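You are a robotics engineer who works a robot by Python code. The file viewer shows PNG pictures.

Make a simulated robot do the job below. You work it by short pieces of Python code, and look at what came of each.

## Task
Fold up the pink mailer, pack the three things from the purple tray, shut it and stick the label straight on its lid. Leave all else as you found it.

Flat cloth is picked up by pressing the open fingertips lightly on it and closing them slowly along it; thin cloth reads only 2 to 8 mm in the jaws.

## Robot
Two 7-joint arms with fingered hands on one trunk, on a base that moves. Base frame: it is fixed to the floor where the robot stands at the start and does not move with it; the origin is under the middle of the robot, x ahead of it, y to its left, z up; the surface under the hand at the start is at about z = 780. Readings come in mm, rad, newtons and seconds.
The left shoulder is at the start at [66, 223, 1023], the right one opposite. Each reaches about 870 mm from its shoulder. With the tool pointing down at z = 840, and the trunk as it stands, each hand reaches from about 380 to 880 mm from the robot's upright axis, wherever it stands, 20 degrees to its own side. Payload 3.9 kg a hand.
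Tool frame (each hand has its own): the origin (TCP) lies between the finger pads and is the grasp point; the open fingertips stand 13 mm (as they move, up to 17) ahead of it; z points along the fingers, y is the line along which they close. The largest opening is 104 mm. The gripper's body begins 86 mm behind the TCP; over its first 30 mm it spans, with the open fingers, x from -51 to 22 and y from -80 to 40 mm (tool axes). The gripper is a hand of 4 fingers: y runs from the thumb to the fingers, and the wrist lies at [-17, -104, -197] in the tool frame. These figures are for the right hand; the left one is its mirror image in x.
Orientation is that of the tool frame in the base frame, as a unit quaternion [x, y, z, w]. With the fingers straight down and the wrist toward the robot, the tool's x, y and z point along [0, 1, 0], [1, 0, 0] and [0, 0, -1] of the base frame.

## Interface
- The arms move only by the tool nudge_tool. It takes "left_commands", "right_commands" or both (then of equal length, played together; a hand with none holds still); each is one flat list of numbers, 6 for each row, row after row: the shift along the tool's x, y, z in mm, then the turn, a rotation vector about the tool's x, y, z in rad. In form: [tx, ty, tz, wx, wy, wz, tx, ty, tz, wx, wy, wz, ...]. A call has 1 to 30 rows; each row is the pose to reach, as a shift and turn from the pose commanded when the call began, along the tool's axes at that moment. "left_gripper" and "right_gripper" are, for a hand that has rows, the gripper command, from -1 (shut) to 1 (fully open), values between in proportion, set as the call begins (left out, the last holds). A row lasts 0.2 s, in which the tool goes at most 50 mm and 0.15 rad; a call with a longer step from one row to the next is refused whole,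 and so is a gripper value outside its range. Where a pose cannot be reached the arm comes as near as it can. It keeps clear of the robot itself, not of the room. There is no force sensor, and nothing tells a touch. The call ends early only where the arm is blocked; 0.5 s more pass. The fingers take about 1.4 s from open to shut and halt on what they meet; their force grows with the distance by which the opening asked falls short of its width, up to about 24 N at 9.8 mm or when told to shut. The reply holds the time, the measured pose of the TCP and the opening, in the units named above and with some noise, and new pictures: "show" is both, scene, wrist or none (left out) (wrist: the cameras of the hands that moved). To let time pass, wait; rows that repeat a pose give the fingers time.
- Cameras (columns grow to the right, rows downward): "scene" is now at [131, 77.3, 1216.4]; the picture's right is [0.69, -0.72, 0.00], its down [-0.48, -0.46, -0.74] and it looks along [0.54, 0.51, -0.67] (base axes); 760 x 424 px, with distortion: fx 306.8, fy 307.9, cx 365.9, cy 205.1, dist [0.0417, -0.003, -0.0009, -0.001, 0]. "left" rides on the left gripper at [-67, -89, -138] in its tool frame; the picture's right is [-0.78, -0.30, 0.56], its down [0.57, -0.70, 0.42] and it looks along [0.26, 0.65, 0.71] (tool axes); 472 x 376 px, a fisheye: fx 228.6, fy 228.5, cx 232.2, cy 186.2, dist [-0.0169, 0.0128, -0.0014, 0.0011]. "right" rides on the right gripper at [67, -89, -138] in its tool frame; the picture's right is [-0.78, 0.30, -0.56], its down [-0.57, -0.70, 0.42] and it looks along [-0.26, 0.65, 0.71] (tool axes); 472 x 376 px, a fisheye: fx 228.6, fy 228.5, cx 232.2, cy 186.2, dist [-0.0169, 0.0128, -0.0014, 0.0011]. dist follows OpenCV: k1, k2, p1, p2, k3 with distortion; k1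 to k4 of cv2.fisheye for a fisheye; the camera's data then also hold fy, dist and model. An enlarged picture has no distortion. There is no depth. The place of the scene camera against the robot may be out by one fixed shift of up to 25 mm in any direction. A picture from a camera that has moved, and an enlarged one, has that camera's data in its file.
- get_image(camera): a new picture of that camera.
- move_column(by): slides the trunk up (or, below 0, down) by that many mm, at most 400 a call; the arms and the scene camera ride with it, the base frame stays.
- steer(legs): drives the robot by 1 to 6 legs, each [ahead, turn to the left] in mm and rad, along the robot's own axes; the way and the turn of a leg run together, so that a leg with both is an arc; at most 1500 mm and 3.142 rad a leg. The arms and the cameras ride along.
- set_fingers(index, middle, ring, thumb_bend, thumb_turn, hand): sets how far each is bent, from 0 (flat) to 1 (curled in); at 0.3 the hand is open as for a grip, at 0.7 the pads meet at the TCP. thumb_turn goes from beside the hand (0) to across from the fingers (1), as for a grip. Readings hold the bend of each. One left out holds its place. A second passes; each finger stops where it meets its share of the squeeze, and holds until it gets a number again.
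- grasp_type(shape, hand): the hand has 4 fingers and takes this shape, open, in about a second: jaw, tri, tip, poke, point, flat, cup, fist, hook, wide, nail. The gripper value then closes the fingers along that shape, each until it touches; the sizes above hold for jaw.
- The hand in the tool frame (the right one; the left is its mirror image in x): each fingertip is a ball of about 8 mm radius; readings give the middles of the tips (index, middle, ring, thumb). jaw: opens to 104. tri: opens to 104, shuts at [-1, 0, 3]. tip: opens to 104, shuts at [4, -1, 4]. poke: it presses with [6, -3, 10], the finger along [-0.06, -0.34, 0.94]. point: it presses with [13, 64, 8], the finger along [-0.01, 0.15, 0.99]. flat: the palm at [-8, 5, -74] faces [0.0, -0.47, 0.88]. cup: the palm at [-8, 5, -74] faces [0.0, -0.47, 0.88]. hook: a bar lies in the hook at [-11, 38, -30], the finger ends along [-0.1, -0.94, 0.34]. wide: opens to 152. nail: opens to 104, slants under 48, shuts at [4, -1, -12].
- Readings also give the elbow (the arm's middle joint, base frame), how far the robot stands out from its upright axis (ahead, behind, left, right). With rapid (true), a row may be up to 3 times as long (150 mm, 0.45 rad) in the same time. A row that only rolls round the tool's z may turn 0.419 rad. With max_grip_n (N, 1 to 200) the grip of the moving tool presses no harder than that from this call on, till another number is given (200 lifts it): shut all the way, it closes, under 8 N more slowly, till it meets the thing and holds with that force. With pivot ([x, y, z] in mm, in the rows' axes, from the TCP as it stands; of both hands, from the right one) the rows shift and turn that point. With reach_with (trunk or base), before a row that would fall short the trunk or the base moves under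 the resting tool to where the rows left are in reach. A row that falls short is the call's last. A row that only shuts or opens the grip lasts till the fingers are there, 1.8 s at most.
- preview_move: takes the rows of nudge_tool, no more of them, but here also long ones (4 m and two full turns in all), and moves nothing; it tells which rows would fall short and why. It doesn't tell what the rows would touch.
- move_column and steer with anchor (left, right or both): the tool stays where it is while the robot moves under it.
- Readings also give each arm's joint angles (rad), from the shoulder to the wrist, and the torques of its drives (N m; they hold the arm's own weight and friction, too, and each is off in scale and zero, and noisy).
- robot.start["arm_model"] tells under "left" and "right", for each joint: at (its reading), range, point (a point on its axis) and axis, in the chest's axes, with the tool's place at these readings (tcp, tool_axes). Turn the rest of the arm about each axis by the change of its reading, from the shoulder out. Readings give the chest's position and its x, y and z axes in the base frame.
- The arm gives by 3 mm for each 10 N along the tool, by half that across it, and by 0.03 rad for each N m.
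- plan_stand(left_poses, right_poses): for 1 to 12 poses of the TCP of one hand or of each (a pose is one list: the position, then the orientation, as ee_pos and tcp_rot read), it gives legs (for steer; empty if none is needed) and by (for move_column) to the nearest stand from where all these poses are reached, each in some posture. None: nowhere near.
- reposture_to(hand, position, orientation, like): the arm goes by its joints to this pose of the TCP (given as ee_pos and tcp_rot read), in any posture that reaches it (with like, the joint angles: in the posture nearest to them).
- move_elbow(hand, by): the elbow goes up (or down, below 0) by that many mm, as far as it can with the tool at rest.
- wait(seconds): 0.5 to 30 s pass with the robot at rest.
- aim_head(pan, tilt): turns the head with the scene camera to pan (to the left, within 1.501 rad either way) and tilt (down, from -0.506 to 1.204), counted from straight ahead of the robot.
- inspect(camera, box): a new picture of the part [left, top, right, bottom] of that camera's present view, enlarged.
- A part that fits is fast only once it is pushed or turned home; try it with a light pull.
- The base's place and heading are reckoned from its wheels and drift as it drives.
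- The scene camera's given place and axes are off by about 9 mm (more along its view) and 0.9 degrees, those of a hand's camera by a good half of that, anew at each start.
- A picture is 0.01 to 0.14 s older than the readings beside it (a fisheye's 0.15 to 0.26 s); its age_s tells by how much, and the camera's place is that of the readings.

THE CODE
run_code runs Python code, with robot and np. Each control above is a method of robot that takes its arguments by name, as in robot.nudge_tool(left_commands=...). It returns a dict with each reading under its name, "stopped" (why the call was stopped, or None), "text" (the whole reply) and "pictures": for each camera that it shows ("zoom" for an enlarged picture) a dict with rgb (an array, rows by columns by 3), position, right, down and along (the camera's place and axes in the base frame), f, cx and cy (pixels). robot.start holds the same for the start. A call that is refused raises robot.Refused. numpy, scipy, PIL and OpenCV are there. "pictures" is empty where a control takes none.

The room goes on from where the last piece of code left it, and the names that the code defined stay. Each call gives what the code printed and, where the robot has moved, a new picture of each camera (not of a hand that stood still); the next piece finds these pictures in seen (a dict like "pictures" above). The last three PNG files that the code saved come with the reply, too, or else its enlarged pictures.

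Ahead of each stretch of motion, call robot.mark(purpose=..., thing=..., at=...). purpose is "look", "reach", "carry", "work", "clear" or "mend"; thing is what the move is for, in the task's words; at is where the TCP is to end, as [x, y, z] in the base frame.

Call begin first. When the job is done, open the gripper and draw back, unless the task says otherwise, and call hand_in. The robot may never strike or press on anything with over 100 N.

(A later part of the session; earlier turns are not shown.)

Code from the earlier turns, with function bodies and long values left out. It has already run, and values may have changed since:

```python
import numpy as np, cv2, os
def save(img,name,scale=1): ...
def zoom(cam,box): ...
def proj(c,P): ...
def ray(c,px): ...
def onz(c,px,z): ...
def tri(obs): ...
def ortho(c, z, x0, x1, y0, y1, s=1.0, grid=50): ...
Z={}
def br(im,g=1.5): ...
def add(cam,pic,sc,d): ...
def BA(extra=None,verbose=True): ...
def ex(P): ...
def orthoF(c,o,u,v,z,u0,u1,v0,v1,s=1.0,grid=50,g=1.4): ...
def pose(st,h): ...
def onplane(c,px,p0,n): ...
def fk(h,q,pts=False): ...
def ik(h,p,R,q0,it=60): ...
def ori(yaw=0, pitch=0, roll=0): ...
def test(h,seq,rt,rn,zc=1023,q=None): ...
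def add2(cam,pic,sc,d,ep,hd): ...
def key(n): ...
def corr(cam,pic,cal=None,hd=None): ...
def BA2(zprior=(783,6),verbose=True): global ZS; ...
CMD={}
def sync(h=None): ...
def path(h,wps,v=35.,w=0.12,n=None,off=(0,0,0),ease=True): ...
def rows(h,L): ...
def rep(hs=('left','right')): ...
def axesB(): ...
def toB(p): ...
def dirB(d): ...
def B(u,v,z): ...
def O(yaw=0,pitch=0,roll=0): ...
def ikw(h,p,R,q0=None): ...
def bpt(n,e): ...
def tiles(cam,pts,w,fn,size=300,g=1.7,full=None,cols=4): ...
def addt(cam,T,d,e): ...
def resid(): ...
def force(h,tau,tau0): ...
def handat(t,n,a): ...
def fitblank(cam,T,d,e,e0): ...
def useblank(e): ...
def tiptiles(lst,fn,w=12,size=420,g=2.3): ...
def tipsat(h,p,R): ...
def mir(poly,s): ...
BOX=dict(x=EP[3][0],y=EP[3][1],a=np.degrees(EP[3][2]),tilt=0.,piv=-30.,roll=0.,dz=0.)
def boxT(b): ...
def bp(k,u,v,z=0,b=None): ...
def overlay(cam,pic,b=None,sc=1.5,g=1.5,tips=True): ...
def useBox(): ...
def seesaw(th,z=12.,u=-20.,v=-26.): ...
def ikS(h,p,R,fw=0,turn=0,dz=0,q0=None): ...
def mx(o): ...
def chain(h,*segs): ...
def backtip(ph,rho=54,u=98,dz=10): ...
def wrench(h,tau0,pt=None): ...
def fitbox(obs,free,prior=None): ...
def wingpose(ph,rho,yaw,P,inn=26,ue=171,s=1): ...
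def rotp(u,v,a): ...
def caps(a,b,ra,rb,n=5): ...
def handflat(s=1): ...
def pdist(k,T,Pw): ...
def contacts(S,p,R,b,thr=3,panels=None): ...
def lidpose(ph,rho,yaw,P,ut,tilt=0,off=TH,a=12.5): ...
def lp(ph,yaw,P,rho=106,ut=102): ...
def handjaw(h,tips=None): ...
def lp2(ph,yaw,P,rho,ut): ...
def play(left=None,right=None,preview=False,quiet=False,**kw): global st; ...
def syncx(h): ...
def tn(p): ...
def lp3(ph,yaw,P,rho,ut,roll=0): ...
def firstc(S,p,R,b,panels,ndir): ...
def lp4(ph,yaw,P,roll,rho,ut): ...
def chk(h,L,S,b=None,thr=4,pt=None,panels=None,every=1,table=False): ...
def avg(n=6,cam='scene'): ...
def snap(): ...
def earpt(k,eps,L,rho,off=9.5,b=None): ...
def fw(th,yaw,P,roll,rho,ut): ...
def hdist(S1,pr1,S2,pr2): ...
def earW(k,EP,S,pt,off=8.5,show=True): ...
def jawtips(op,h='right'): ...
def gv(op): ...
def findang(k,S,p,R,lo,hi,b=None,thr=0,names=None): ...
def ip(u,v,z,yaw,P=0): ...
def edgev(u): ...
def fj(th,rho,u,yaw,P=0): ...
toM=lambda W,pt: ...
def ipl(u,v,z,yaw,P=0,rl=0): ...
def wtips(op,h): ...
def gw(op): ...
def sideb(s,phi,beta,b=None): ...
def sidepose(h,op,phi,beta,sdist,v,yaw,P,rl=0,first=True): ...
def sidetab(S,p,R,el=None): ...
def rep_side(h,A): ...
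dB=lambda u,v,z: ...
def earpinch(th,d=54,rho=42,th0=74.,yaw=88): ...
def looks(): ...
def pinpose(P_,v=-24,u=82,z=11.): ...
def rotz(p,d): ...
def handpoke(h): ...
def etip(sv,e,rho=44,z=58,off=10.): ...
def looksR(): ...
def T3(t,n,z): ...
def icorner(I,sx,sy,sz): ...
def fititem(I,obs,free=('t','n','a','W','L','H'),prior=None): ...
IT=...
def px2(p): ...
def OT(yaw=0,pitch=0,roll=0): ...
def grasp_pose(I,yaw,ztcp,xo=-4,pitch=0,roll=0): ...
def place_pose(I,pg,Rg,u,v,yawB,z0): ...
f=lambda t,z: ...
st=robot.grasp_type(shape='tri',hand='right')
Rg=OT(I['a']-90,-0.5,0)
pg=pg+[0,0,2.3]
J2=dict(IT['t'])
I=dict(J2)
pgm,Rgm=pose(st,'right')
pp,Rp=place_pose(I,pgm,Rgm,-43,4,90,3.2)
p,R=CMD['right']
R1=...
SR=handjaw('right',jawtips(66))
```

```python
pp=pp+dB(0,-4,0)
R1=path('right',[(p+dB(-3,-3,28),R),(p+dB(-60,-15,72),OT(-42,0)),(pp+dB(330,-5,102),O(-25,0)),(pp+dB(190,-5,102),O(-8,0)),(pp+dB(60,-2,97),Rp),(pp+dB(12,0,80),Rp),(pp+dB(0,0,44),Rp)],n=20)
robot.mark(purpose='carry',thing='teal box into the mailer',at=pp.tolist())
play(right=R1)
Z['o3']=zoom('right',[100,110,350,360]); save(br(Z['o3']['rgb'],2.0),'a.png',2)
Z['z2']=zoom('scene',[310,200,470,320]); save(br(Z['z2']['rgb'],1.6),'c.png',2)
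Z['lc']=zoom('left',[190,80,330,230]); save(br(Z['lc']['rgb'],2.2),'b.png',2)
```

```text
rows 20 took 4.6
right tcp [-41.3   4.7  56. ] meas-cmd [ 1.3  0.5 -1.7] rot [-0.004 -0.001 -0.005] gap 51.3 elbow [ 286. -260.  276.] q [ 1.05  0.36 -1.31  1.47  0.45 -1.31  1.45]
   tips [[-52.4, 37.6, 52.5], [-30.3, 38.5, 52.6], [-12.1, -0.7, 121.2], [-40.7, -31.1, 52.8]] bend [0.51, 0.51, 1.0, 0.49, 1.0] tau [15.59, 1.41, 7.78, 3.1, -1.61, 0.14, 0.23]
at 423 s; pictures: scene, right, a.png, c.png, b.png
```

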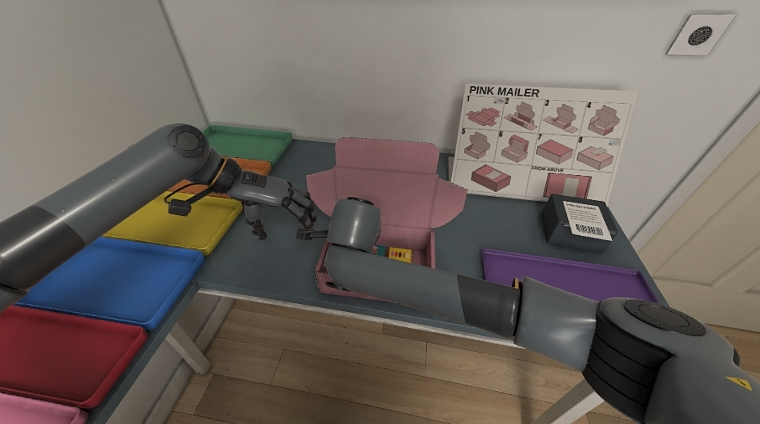

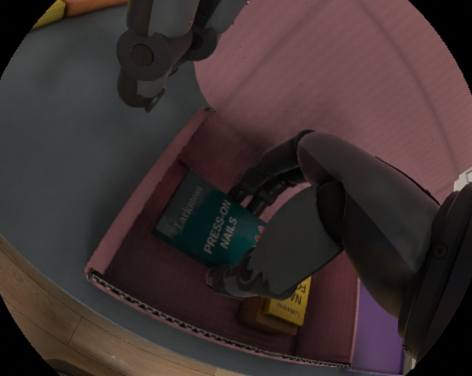

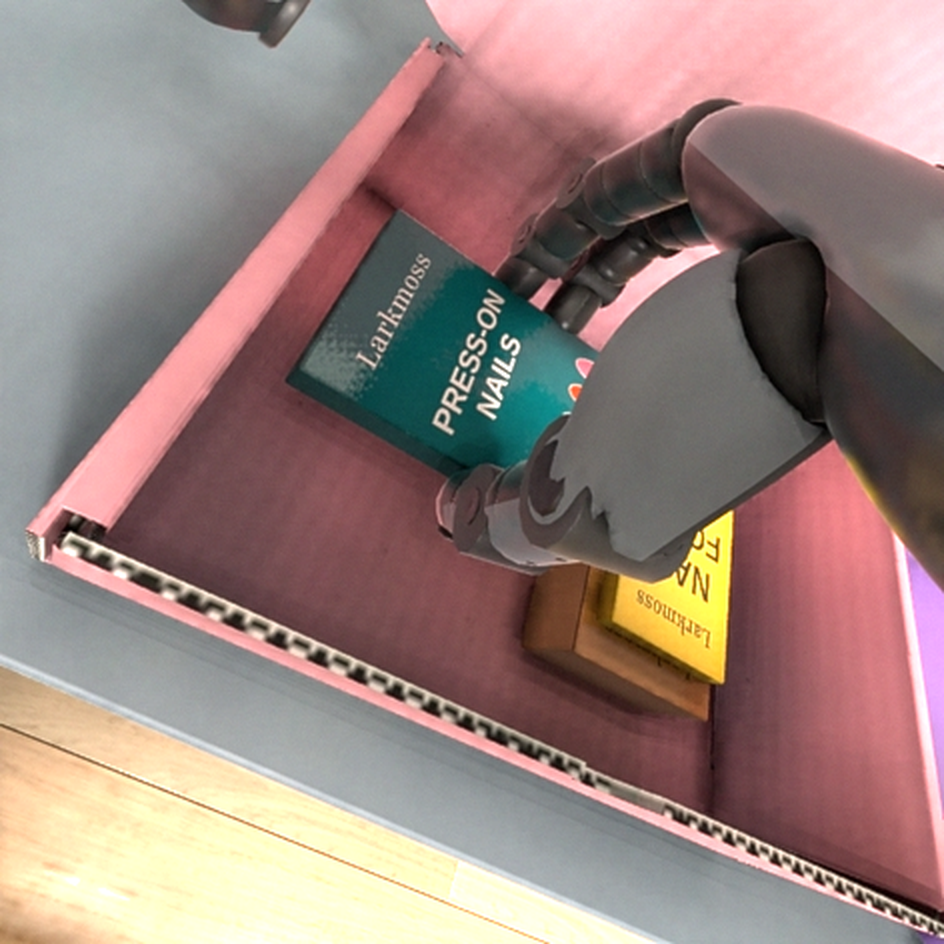

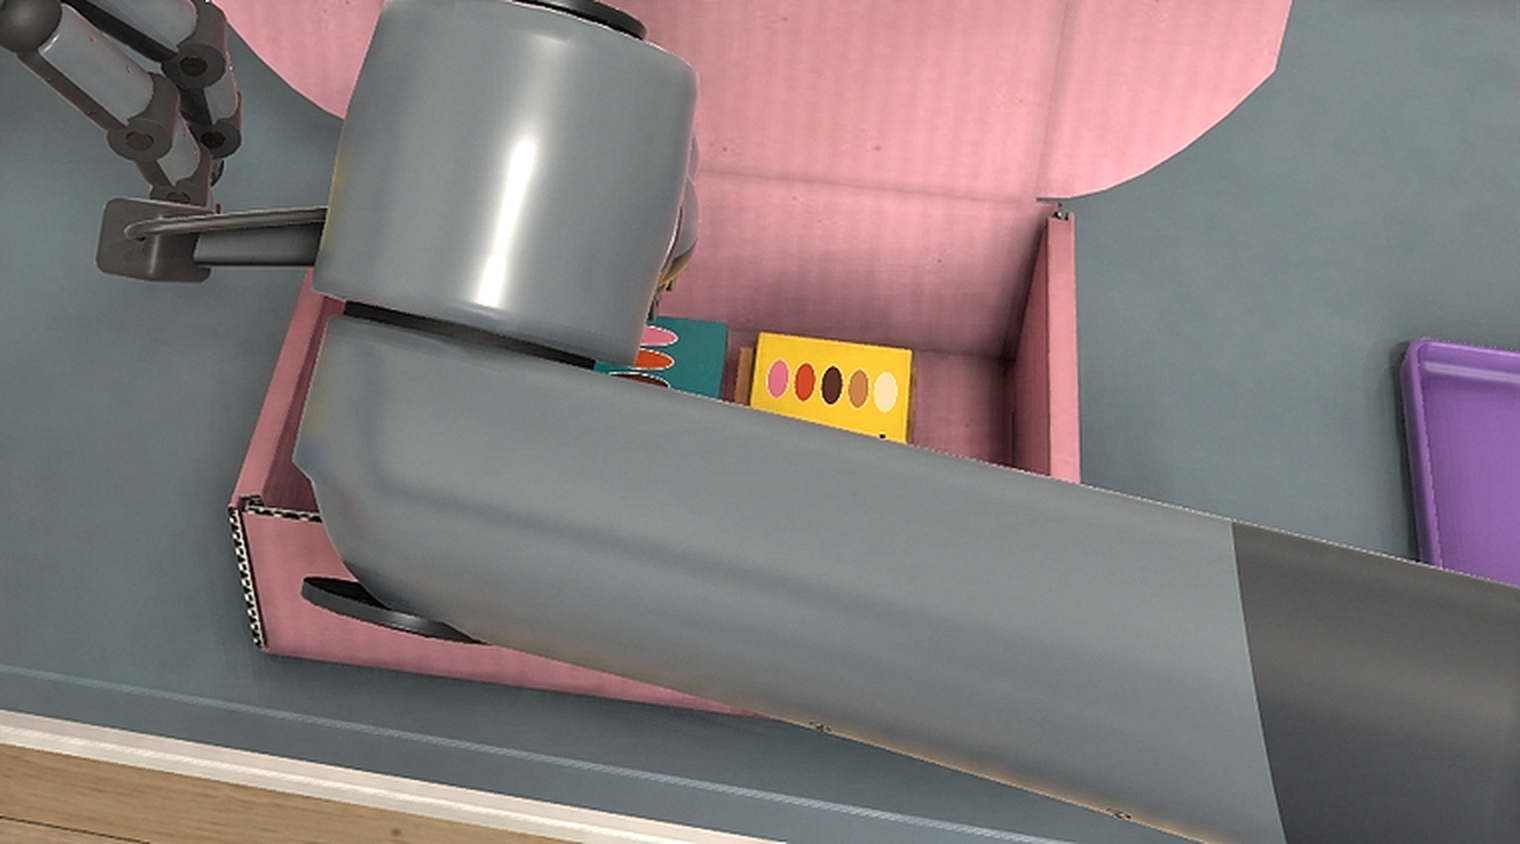

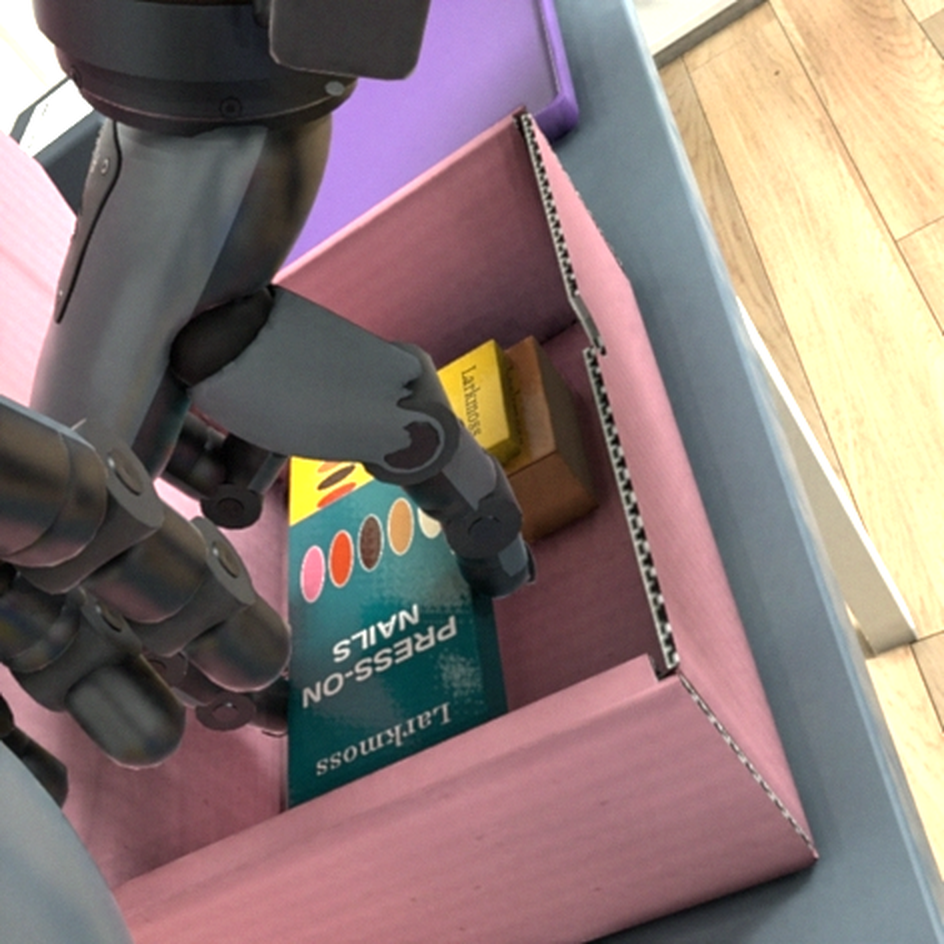

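```python
pp=pp+dB(-1.2,0,0.3)
play(right=[(pp+[0,0,32],Rp),(pp+[0,0,18],Rp),(pp+[0,0,7],Rp),(pp+[0,0,2],Rp),(pp,Rp)])
robot.mark(purpose='clear',thing='teal box',at=pp.tolist())
play(right=[(pp+[0,0,0.5],Rp)],right_gripper=gv(68),max_grip_n=200)
Z['o3']=zoom('right',[100,110,350,360]); save(br(Z['o3']['rgb'],2.2),'a.png',2)
```

```text
rows 5 took 1.2
right tcp [-43.5   4.9  15.3] meas-cmd [0.3 0.7 1.3] rot [-0.004 -0.001 -0.005] gap 51.0 elbow [ 275. -265.  264.] q [ 1.02  0.31 -1.37  1.37  0.41 -1.22  1.48]
   tips [[-54.6, 37.8, 11.8], [-32.5, 38.7, 11.9], [-14.3, -0.4, 80.5], [-42.9, -30.9, 12.1]] bend [0.51, 0.51, 1.0, 0.49, 1.0] tau [13.83, 0.15, 6.33, 2.49, -0.71, 0.07, 0.14]
rows 1 took 1.5
right tcp [-43.9   4.6  15.6] meas-cmd [-0.1  0.4  1.1] rot [-0.001 -0.001 -0.005] gap 70.8 elbow [ 276. -267.  264.] q [ 1.02  0.31 -1.37  1.37  0.41 -1.22  1.48]
   tips [[-54.8, 46.5, 12.2], [-33.2, 47.4, 13.5], [-14.0, -3.1, 69.6], [-44.3, -42.5, 12.6]] bend [0.43, 0.43, 0.95, 0.42, 0.99] tau [14.33, 0.25, 6.04, 3.63, -0.98, 0.04, 0.23]
at 425 s; pictures: scene, right, a.png
```

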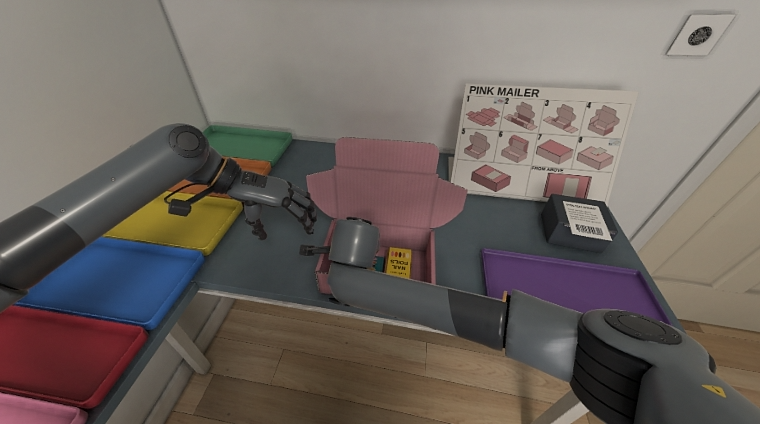

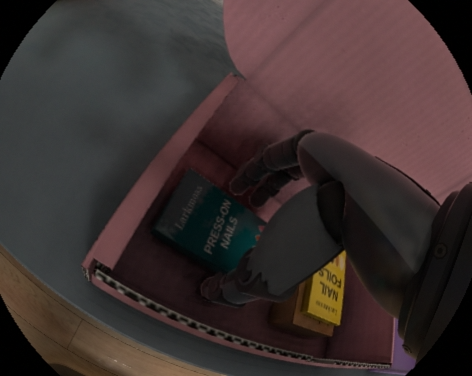

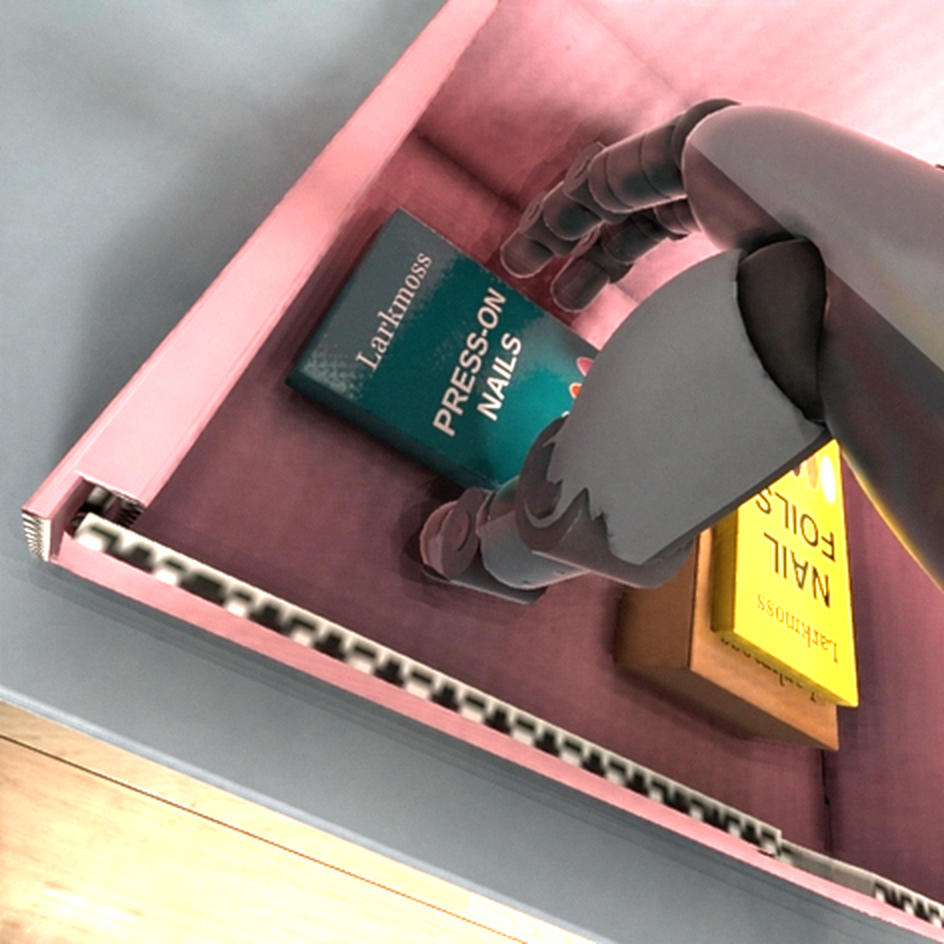

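```python
def alpha(b=None): b=b or BOX; return b['Bk']+b['lid']-90
def LP(u,s,d,al=None,b=None):
    b=b or BOX; al=np.radians(alpha(b) if al is None else al); h=toB(bp('Bk',0,148,0,b))
    return B(u,h[1]-s*np.sin(al)-d*np.cos(al),h[2]+s*np.cos(al)-d*np.sin(al))
def toL(p,al=None,b=None):
    b=b or BOX; al=np.radians(alpha(b) if al is None else al); h=toB(bp('Bk',0,148,0,b)); q=toB(p); dv,dz=q[1]-h[1],q[2]-h[2]
    return np.array([q[0],-dv*np.sin(al)+dz*np.cos(al),-dv*np.cos(al)-dz*np.sin(al)])
def jt(op,h='right'):
    T=jawtips(op,h).copy(); T[:,2]-=3.3*np.sin(np.pi*op/104.); return T
print('alpha',alpha(),toB(bp('Bk',0,148)))
al=alpha()
# right: out of the box and up over the tuck
p,R=CMD['right']; RT=O(0,-al,0)
ptop=LP(8,236,-1.5); ppin=LP(8,144,-1.5)
RA=path('right',[(p+dB(0,-3,40),R),(p+dB(8,-8,100),R),(B(-15,-8,215),O(0,0)),(B(0,15,300),O(0,2)),(ptop+dB(0,-25,6),RT),(ptop,RT)],v=36)
chk('right',RA,handjaw('right',jt(70)),thr=15)
sv=dict(CMD); CMD['right']=RA[-1]; RA2=path('right',[(ppin,RT)],v=25); CMD.update(sv)
chk('right',RA2,handjaw('right',jt(40)),thr=10)
# left: round the wing's tip to behind it
OPL=50; thL=jt(OPL,'left')[3]; RLs=O(0,-al,-60); SW=95
def wingpt(sg,phi,rad,s=SW,al=None): return LP(sg*(107.8+rad*np.cos(np.radians(phi))),s,rad*np.sin(np.radians(phi)),al)
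pl,Rl=CMD['left']
LA=path('left',[(B(-250,-5,150),O(-55,-6,-18)),(B(-225,60,168),O(-22,0,-42)),(LP(-200,SW,-28),O(-5,-al,-57)),(wingpt(-1,-30,56),RLs)],v=36,w=0.12,off=thL)
chk('left',LA,handjaw('left',jt(OPL,'left')),thr=15,pt=thL)
play(left=LA,right=RA+RA2,preview=True)
```

```text
alpha -4.908478734542953 [-0.    77.611 76.532]
0 [-44   2  37] e0 q4 1.42 el [ 280 -269  261] {'middle-Bk': 8.9, 'middle-lid': 9.0}
1 [-43   1  62] e0 q4 1.49 el [ 286 -262  276] {'middle-lid': 12.8}
2 [-40  -2  90] e0 q4 1.57 el [ 296 -251  301] {}
3 [-35  -4 120] e0 q4 1.65 el [ 307 -240  336] {}
4 [-28  -6 152] e0 q4 1.72 el [ 317 -234  374] {}
5 [-20  -7 186] e0 q4 1.77 el [ 325 -233  411] {}
6 [-14  -8 219] e0 q4 1.81 el [ 331 -235  444] {}
7 [ -9  -3 256] e0 q4 1.80 el [ 333 -240  475] {}
8 [ -3   7 288] e0 q4 1.76 el [ 332 -244  496] {}
9 [  2  23 305] e0 q4 1.68 el [ 326 -245  503] {}
10 [  6  51 315] e0 q4 1.52 el [ 312 -241  499] {'index-tuck': 13.2, 'middle-tuck': 12.6}
11 [  8  78 317] e0 q4 1.36 el [ 294 -236  492] {}
12 [  8  99 312] e0 q4 1.23 el [ 277 -231  480] {}
0 [  8  98 296] e0 q4 1.24 el [ 280 -228  459] {}
1 [  8  96 276] e0 q4 1.27 el [ 284 -228  458] {}
2 [  8  94 255] e0 q4 1.29 el [ 287 -227  446] {}
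3 [  8  93 235] e0 q4 1.31 el [ 289 -227  434] {}
4 [  8  91 220] e0 q4 1.31 el [ 291 -227  424] {}
0 [-223  -31  135] e0 q4 1.62 el [-402 -382  288] {}
1 [-233  -25  139] e0 q4 1.55 el [-399 -374  291] {}
2 [-242  -18  143] e0 q4 1.47 el [-394 -365  296] {}
3 [-249  -11  147] e0 q4 1.38 el [-389 -354  301] {}
4 [-250   -4  150] e0 q4 1.31 el [-382 -344  305] {}
5 [-247    3  154] e0 q4 1.25 el [-376 -338  303] {}
6 [-244   12  158] e0 q4 1.19 el [-368 -331  302] {}
7 [-240   23  162] e0 q4 1.13 el [-359 -323  301] {}
8 [-235   35  165] e0 q4 1.06 el [-349 -315  301] {'index-wL': 12.8}
9 [-230   47  167] e0 q4 0.99 el [-339 -307  301] {}
10 [-225   60  168] e0 q4 0.92 el [-328 -299  302] {}
11 [-220   74  168] e0 q4 0.83 el [-315 -291  303] {}
12 [-214   89  169] e0 q4 0.72 el [-300 -280  309] {}
13 [-207  103  169] e0 q4 0.61 el [-287 -271  316] {}
14 [-201  113  169] e0 q4 0.57 el [-279 -267  317] {}
15 [-184  116  169] e0 q4 0.75 el [-282 -281  288] {}
16 [-156  114  169] e0 q4 0.95 el [-284 -298  260] {'thumb-wL': 12.8}
18 rows; every row is in reach
at 425 s; pictures: scene
```

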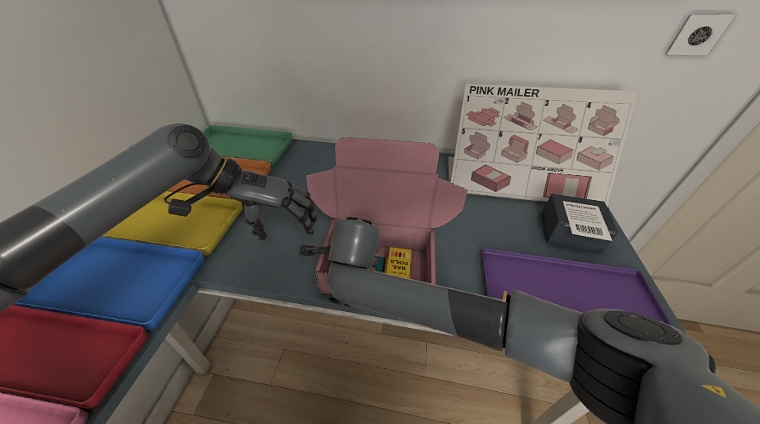

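```python
RA=path('right',[(p+dB(0,-4,40),R),(p+dB(8,-10,100),R),(B(-15,-10,215),O(0,0)),(B(0,10,302),O(0,2)),(ptop+dB(0,-25,10),RT),(ptop+dB(0,0,3),RT)],n=len(LA))
robot.mark(purpose='reach',thing='mailer lid and its left wing',at=ppin.tolist())
play(left=LA,right=RA,left_gripper=gw(OPL))
st=robot.grasp_type(shape='jaw',hand='right')
Z['z2']=zoom('scene',[270,110,490,320]); save(overlay('scene',Z['z2'],sc=2),'c.png')
Z['lc']=zoom('left',[130,90,370,330]); save(overlay('left',Z['lc'],sc=2,g=2.0),'b.png')
Z['rc']=zoom('right',[110,110,370,370]); save(overlay('right',Z['rc'],sc=2,g=2.0),'a.png')
```

```text
rows 17 took 4.3
left tcp [-157.8  146.8  166.8] meas-cmd [ 0.8 -0.4 -0.5] rot [-0.     0.001  0.001] gap 50.0 elbow [-330. -299.  297.] q [ 0.89  0.73 -0.53  0.97  1.84 -0.88  0.29]
   tips [[-150.1, 180.5, 171.0], [-159.8, 178.8, 152.7], [-174.7, 177.1, 136.3], [-155.1, 112.1, 168.2]] bend [0.51, 0.51, 0.5, 0.5, 1.0] tau [20.65, 5.97, 4.8, 6.45, 0.11, 0.27, -0.06]
right tcp [  7.4 100.7 315.1] meas-cmd [-0.6  1.4  0.6] rot [-0.002 -0.001 -0.004] gap 66.6 elbow [ 258. -224.  408.] q [ 1.48  0.39 -0.96  1.17  0.92 -1.53  0.98]
   tips [[-3.7, 140.6, 307.1], [18.9, 141.7, 308.1], [37.6, 98.2, 369.4], [7.6, 57.5, 316.1]] bend [0.44, 0.44, 0.95, 0.45, 0.99] tau [19.27, 5.06, 7.04, 1.7, -1.32, 0.32, 0.21]
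at 431 s; pictures: scene, right, left, c.png, b.png, a.png
```

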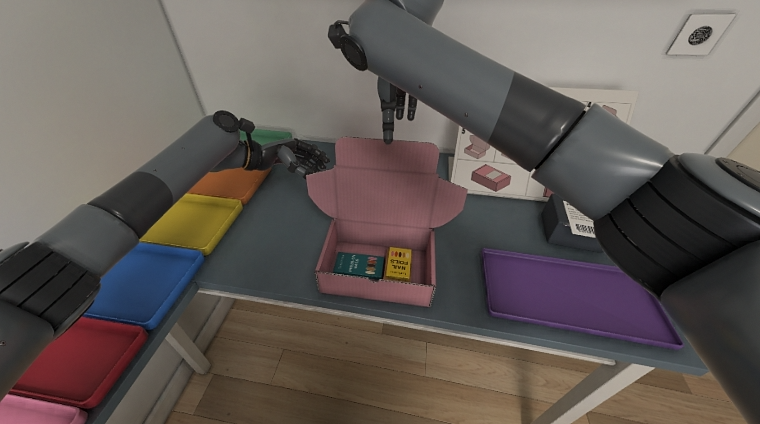

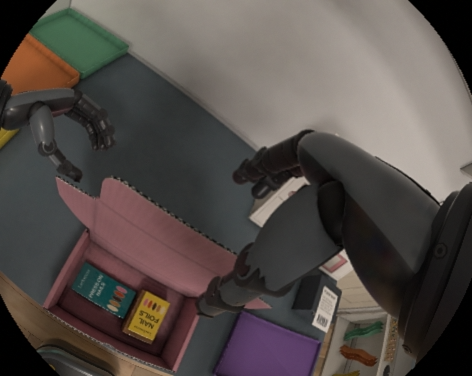

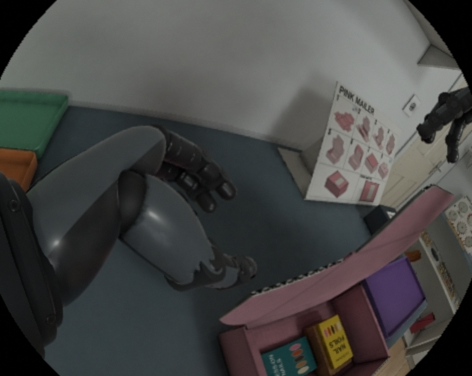

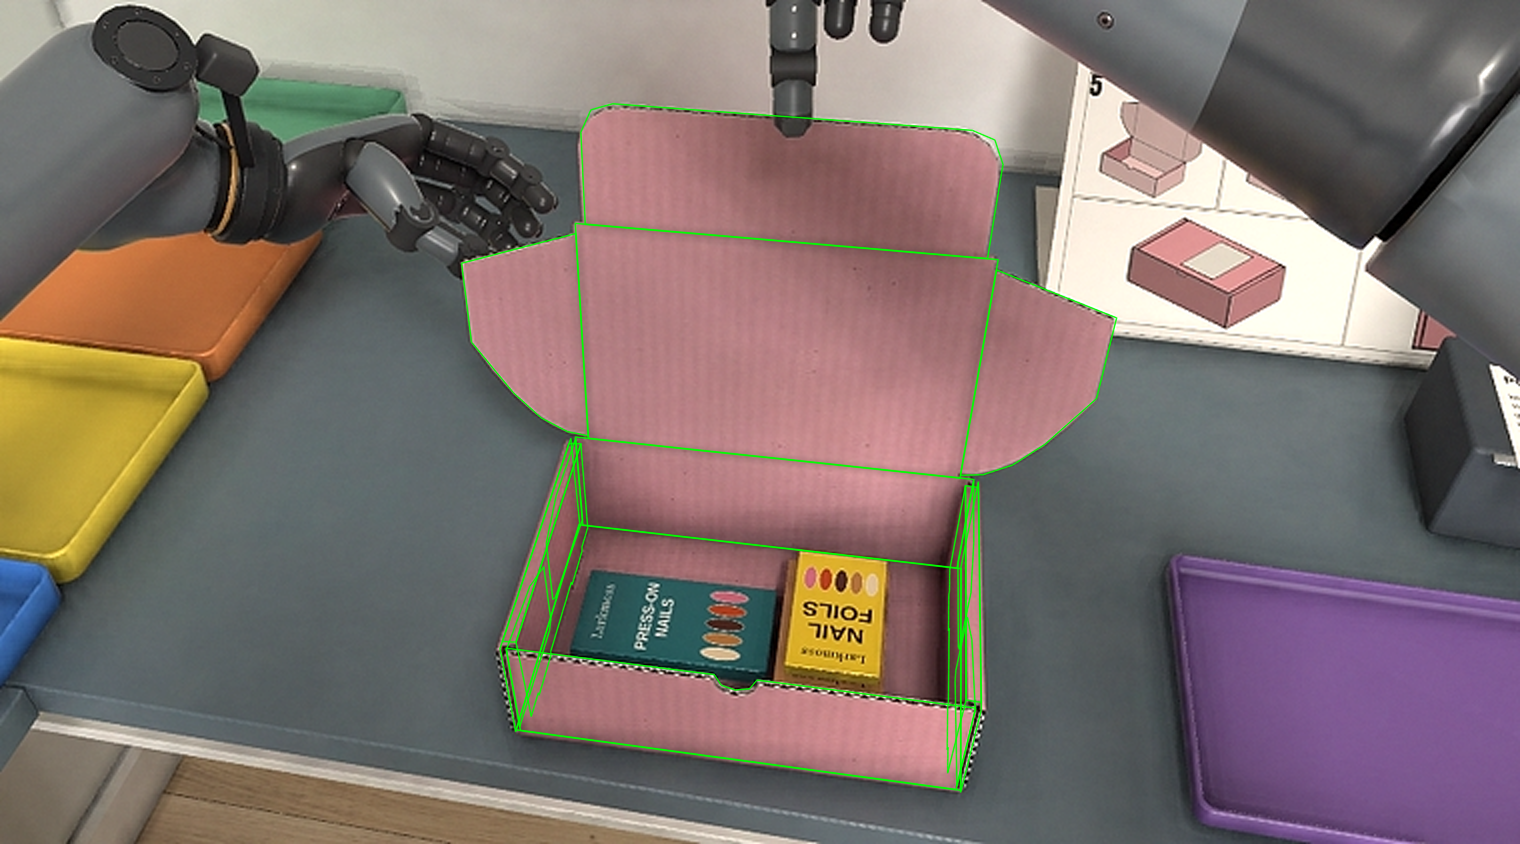

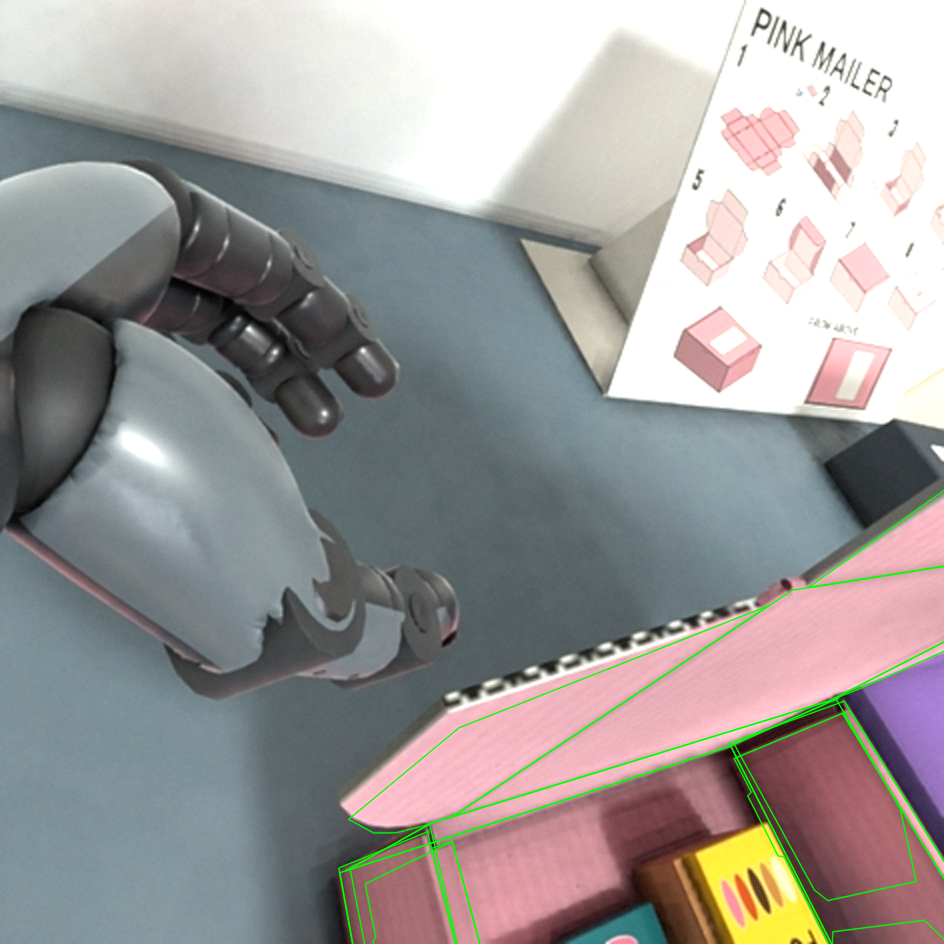

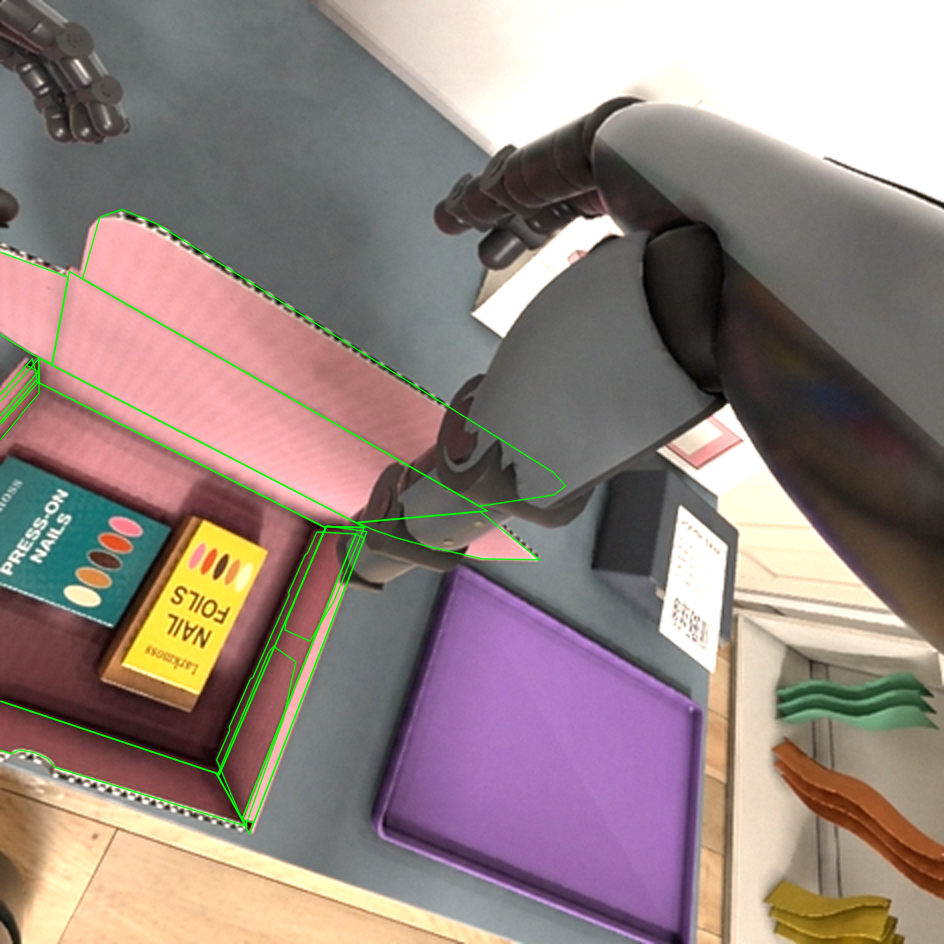

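```python
Z['cd']=zoom('left',[335,170,372,207]); save(br(Z['cd']['rgb'],1.5),'b.png',2)
tau0=st['right_joint torques']
play(right=path('right',[(ppin,RT)],n=6),right_gripper=gv(20),quiet=True)
play(right=[(ppin,RT)],right_gripper=-1,max_grip_n=200,quiet=True)
pdn=LP(8,139.5,-1.5)
play(right=[(pdn,RT)]); print(wrench('right',tau0))
Z['z2']=zoom('scene',[270,110,490,320]); save(overlay('scene',Z['z2'],sc=2),'c.png')
Z['lc']=zoom('left',[200,90,472,360]); save(overlay('left',Z['lc'],sc=2,g=2.0),'a.png')
```

```text
rows 1 took 0.6
right tcp [  8.6  93.  217.7] meas-cmd [0.6 1.9 2.3] rot [ 0.001 -0.001 -0.003] gap 0.0 elbow [ 278. -230.  359.] q [ 1.31  0.4  -1.04  1.26  0.81 -1.42  1.07]
   tips [[1.4, 97.1, 214.0], [19.2, 96.9, 213.0], [38.4, 97.7, 217.8], [8.9, 84.5, 216.6]] bend [0.71, 0.71, 0.71, 0.69, 1.0] tau [16.15, 2.96, 6.48, 2.63, -0.78, 0.15, 0.29]
[ 0.  -5.1 -1.9]
at 435 s; pictures: scene, right, b.png, c.png, a.png
```

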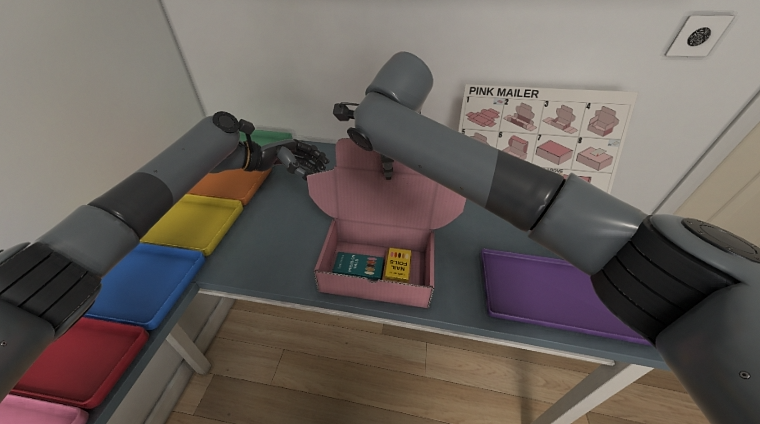

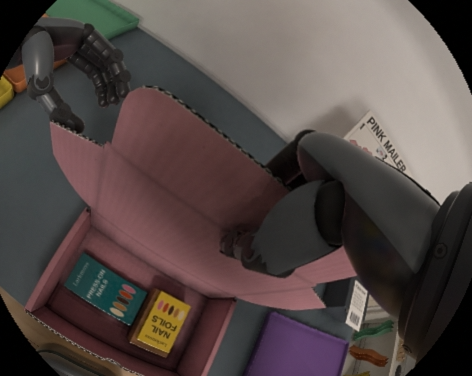

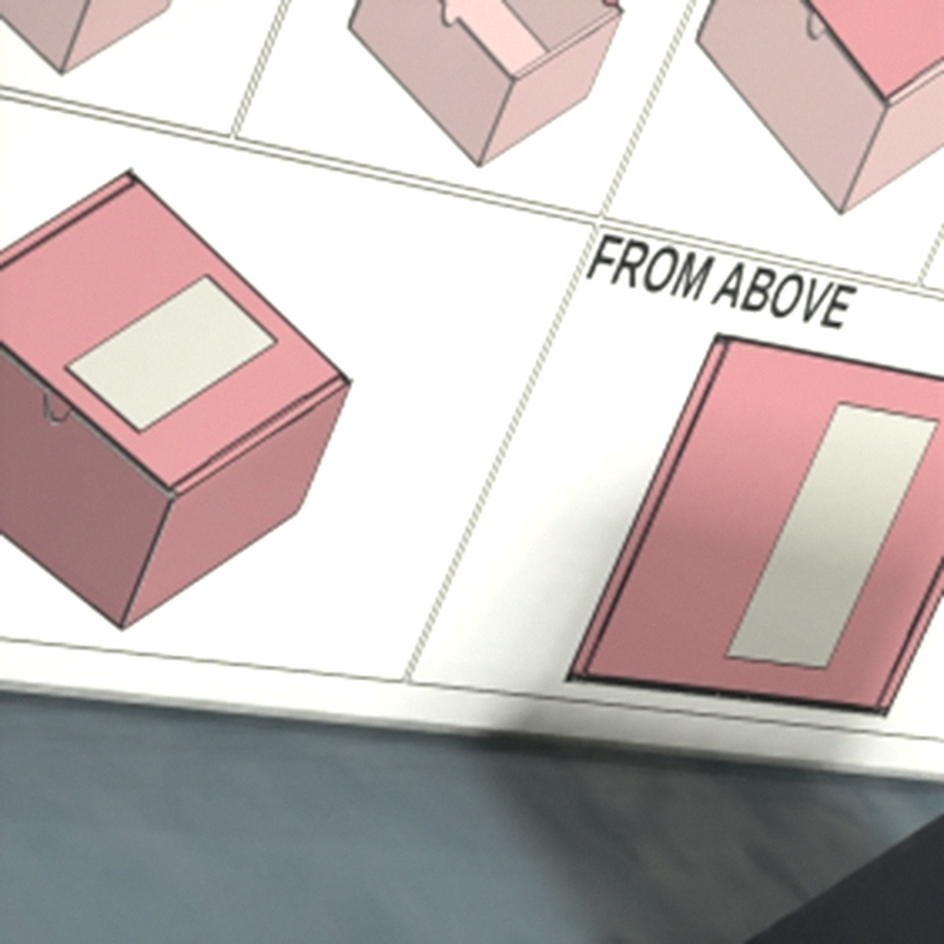

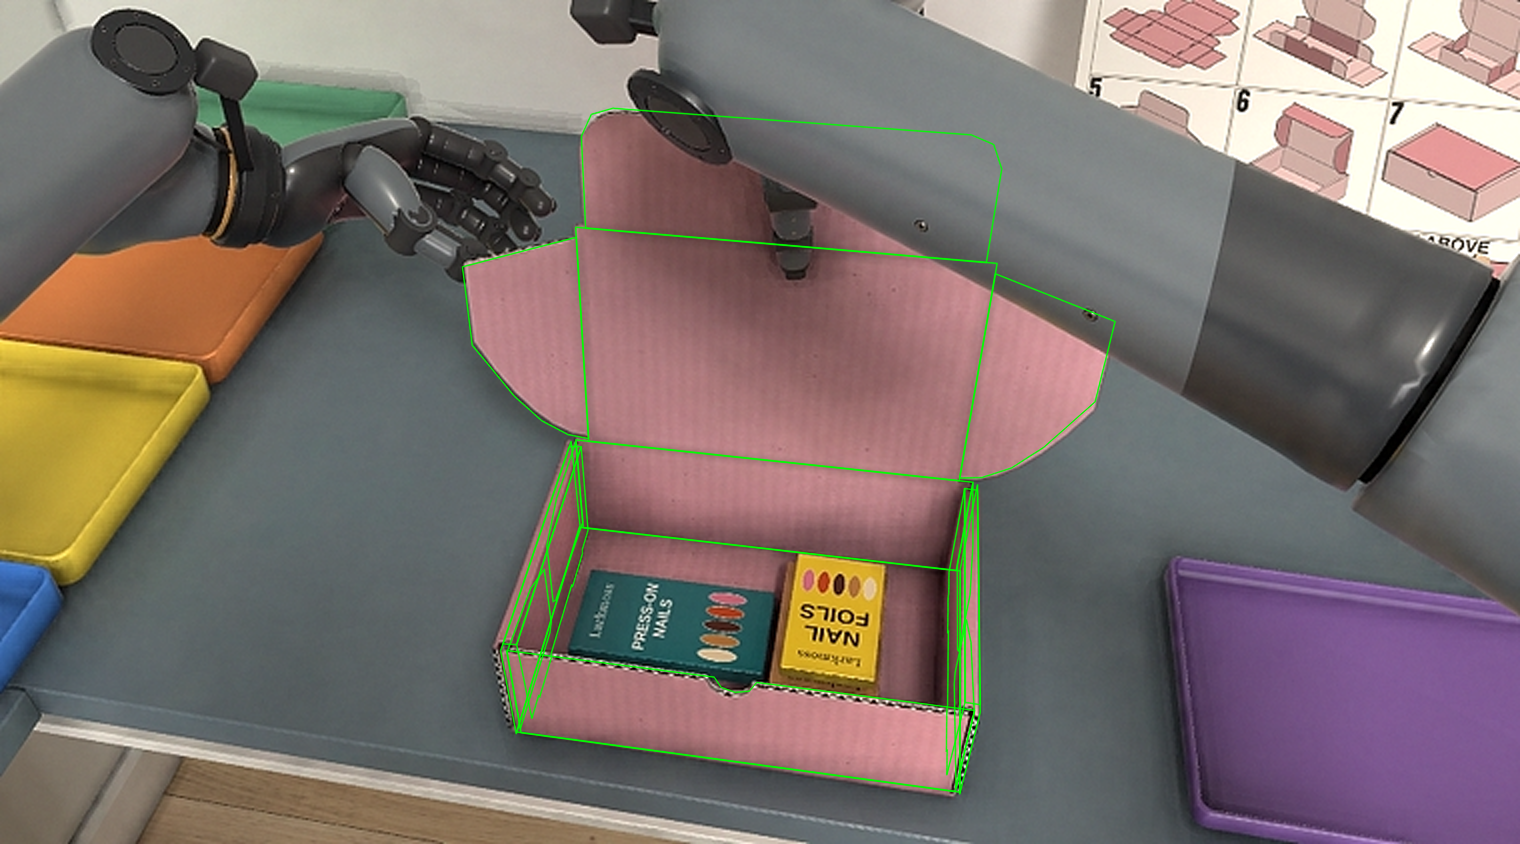

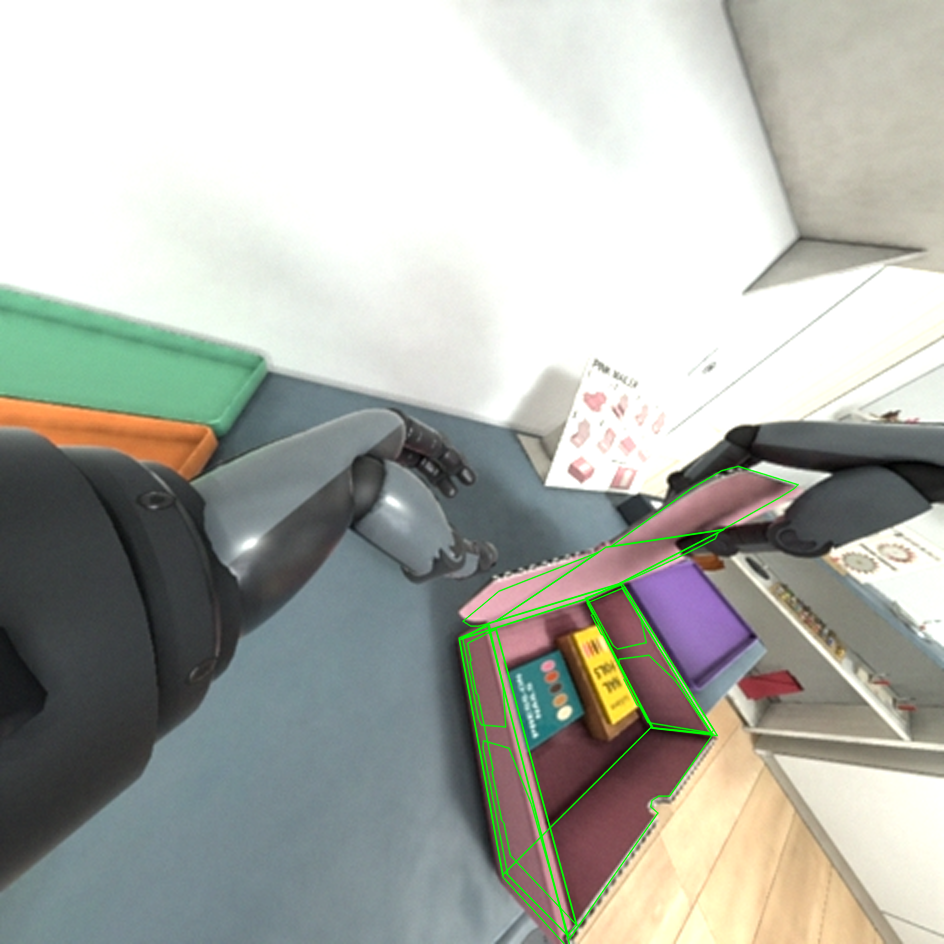

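```python
pdn=LP(8,137,-1.5)
arc=[(wingpt(-1,ph,rd),RLs) for ph,rd in [(-15,51),(0,48),(20,47),(40,47),(60,47),(80,47),(100,48),(120,50),(138,51.5)]]
LB=path('left',arc,n=14,off=thL)
for (p_,R_) in LB[::2]+[LB[-1]]:
    q=toL(p_+R_@thL); du=-q[0]-107.8; ph=np.degrees(np.arctan2(q[2],du)); th=max(0,ph+np.degrees(np.arcsin(12/np.hypot(du,q[2]))))
    b=dict(BOX,wL=th); print(round(th),{k[0]+'-'+k[1]:float(v[0]) for k,v in contacts(handjaw('left',jt(OPL,'left')),p_,R_,b,8).items()}, round(hdist(handjaw('left',jt(OPL,'left')),(p_,R_),handjaw('right'),CMD['right'])[0] if isinstance(hdist(handjaw('left',jt(OPL,'left')),(p_,R_),handjaw('right'),CMD['right']),tuple) else hdist(handjaw('left',jt(OPL,'left')),(p_,R_),handjaw('right'),CMD['right'])))
print(toL(LB[-1][0]))
robot.mark(purpose='work',thing='mailer lid: fold the left wing in',at=LB[-1][0].tolist())
play(left=[CMD['left']]+LB,right=[(pdn,RT)])
BOX['wL']=150
Z['z2']=zoom('scene',[270,110,490,320]); save(overlay('scene',Z['z2'],sc=2),'c.png')
Z['rc']=zoom('right',[20,60,260,330]); save(overlay('right',Z['rc'],sc=2,g=2.0),'a.png')
```

```text
0 {'thumb-wL': 2.8} 146
12 {'thumb-wL': -1.7} 144
39 {'thumb-wL': -0.5} 138
68 {'thumb-wL': -0.5} 120
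97 {'thumb-wL': -0.5} 98
122 {'thumb-wL': -0.5} 78
143 {'thumb-wL': -0.5} 64
151 {'thumb-wL': -0.5} 60
[-71.899  96.369   0.901]
rows 15 took 3.5
left tcp [-75.4  83.9 171.7] meas-cmd [-3.5 -1.1 -0.9] rot [-0.002  0.004 -0.011] gap 50.2 elbow [-371. -346.  282.] q [ 0.72  0.88 -0.67  1.52  1.62 -0.63  0.73]
   tips [[-67.3, 117.5, 175.8], [-77.1, 115.9, 157.5], [-92.0, 114.3, 141.2], [-72.6, 50.7, 173.9]] bend [0.51, 0.51, 0.5, 0.51, 1.0] tau [18.96, 3.4, 6.28, 10.46, 0.51, 0.46, 0.18]
right tcp [  9.3  91.3 213.6] meas-cmd [1.3 0.5 0.7] rot [-0.007 -0.006  0.016] gap 0.0 elbow [ 279. -231.  357.] q [ 1.3   0.41 -1.03  1.27  0.82 -1.41  1.05]
   tips [[2.5, 89.9, 212.7], [20.5, 97.8, 209.1], [39.8, 104.4, 210.4], [12.5, 79.8, 211.5]] bend [0.73, 0.7, 0.65, 0.68, 1.0] tau [18.94, 2.74, 7.93, 1.78, -1.5, 1.55, 1.15]
at 438 s; pictures: scene, right, left, c.png, a.png
```

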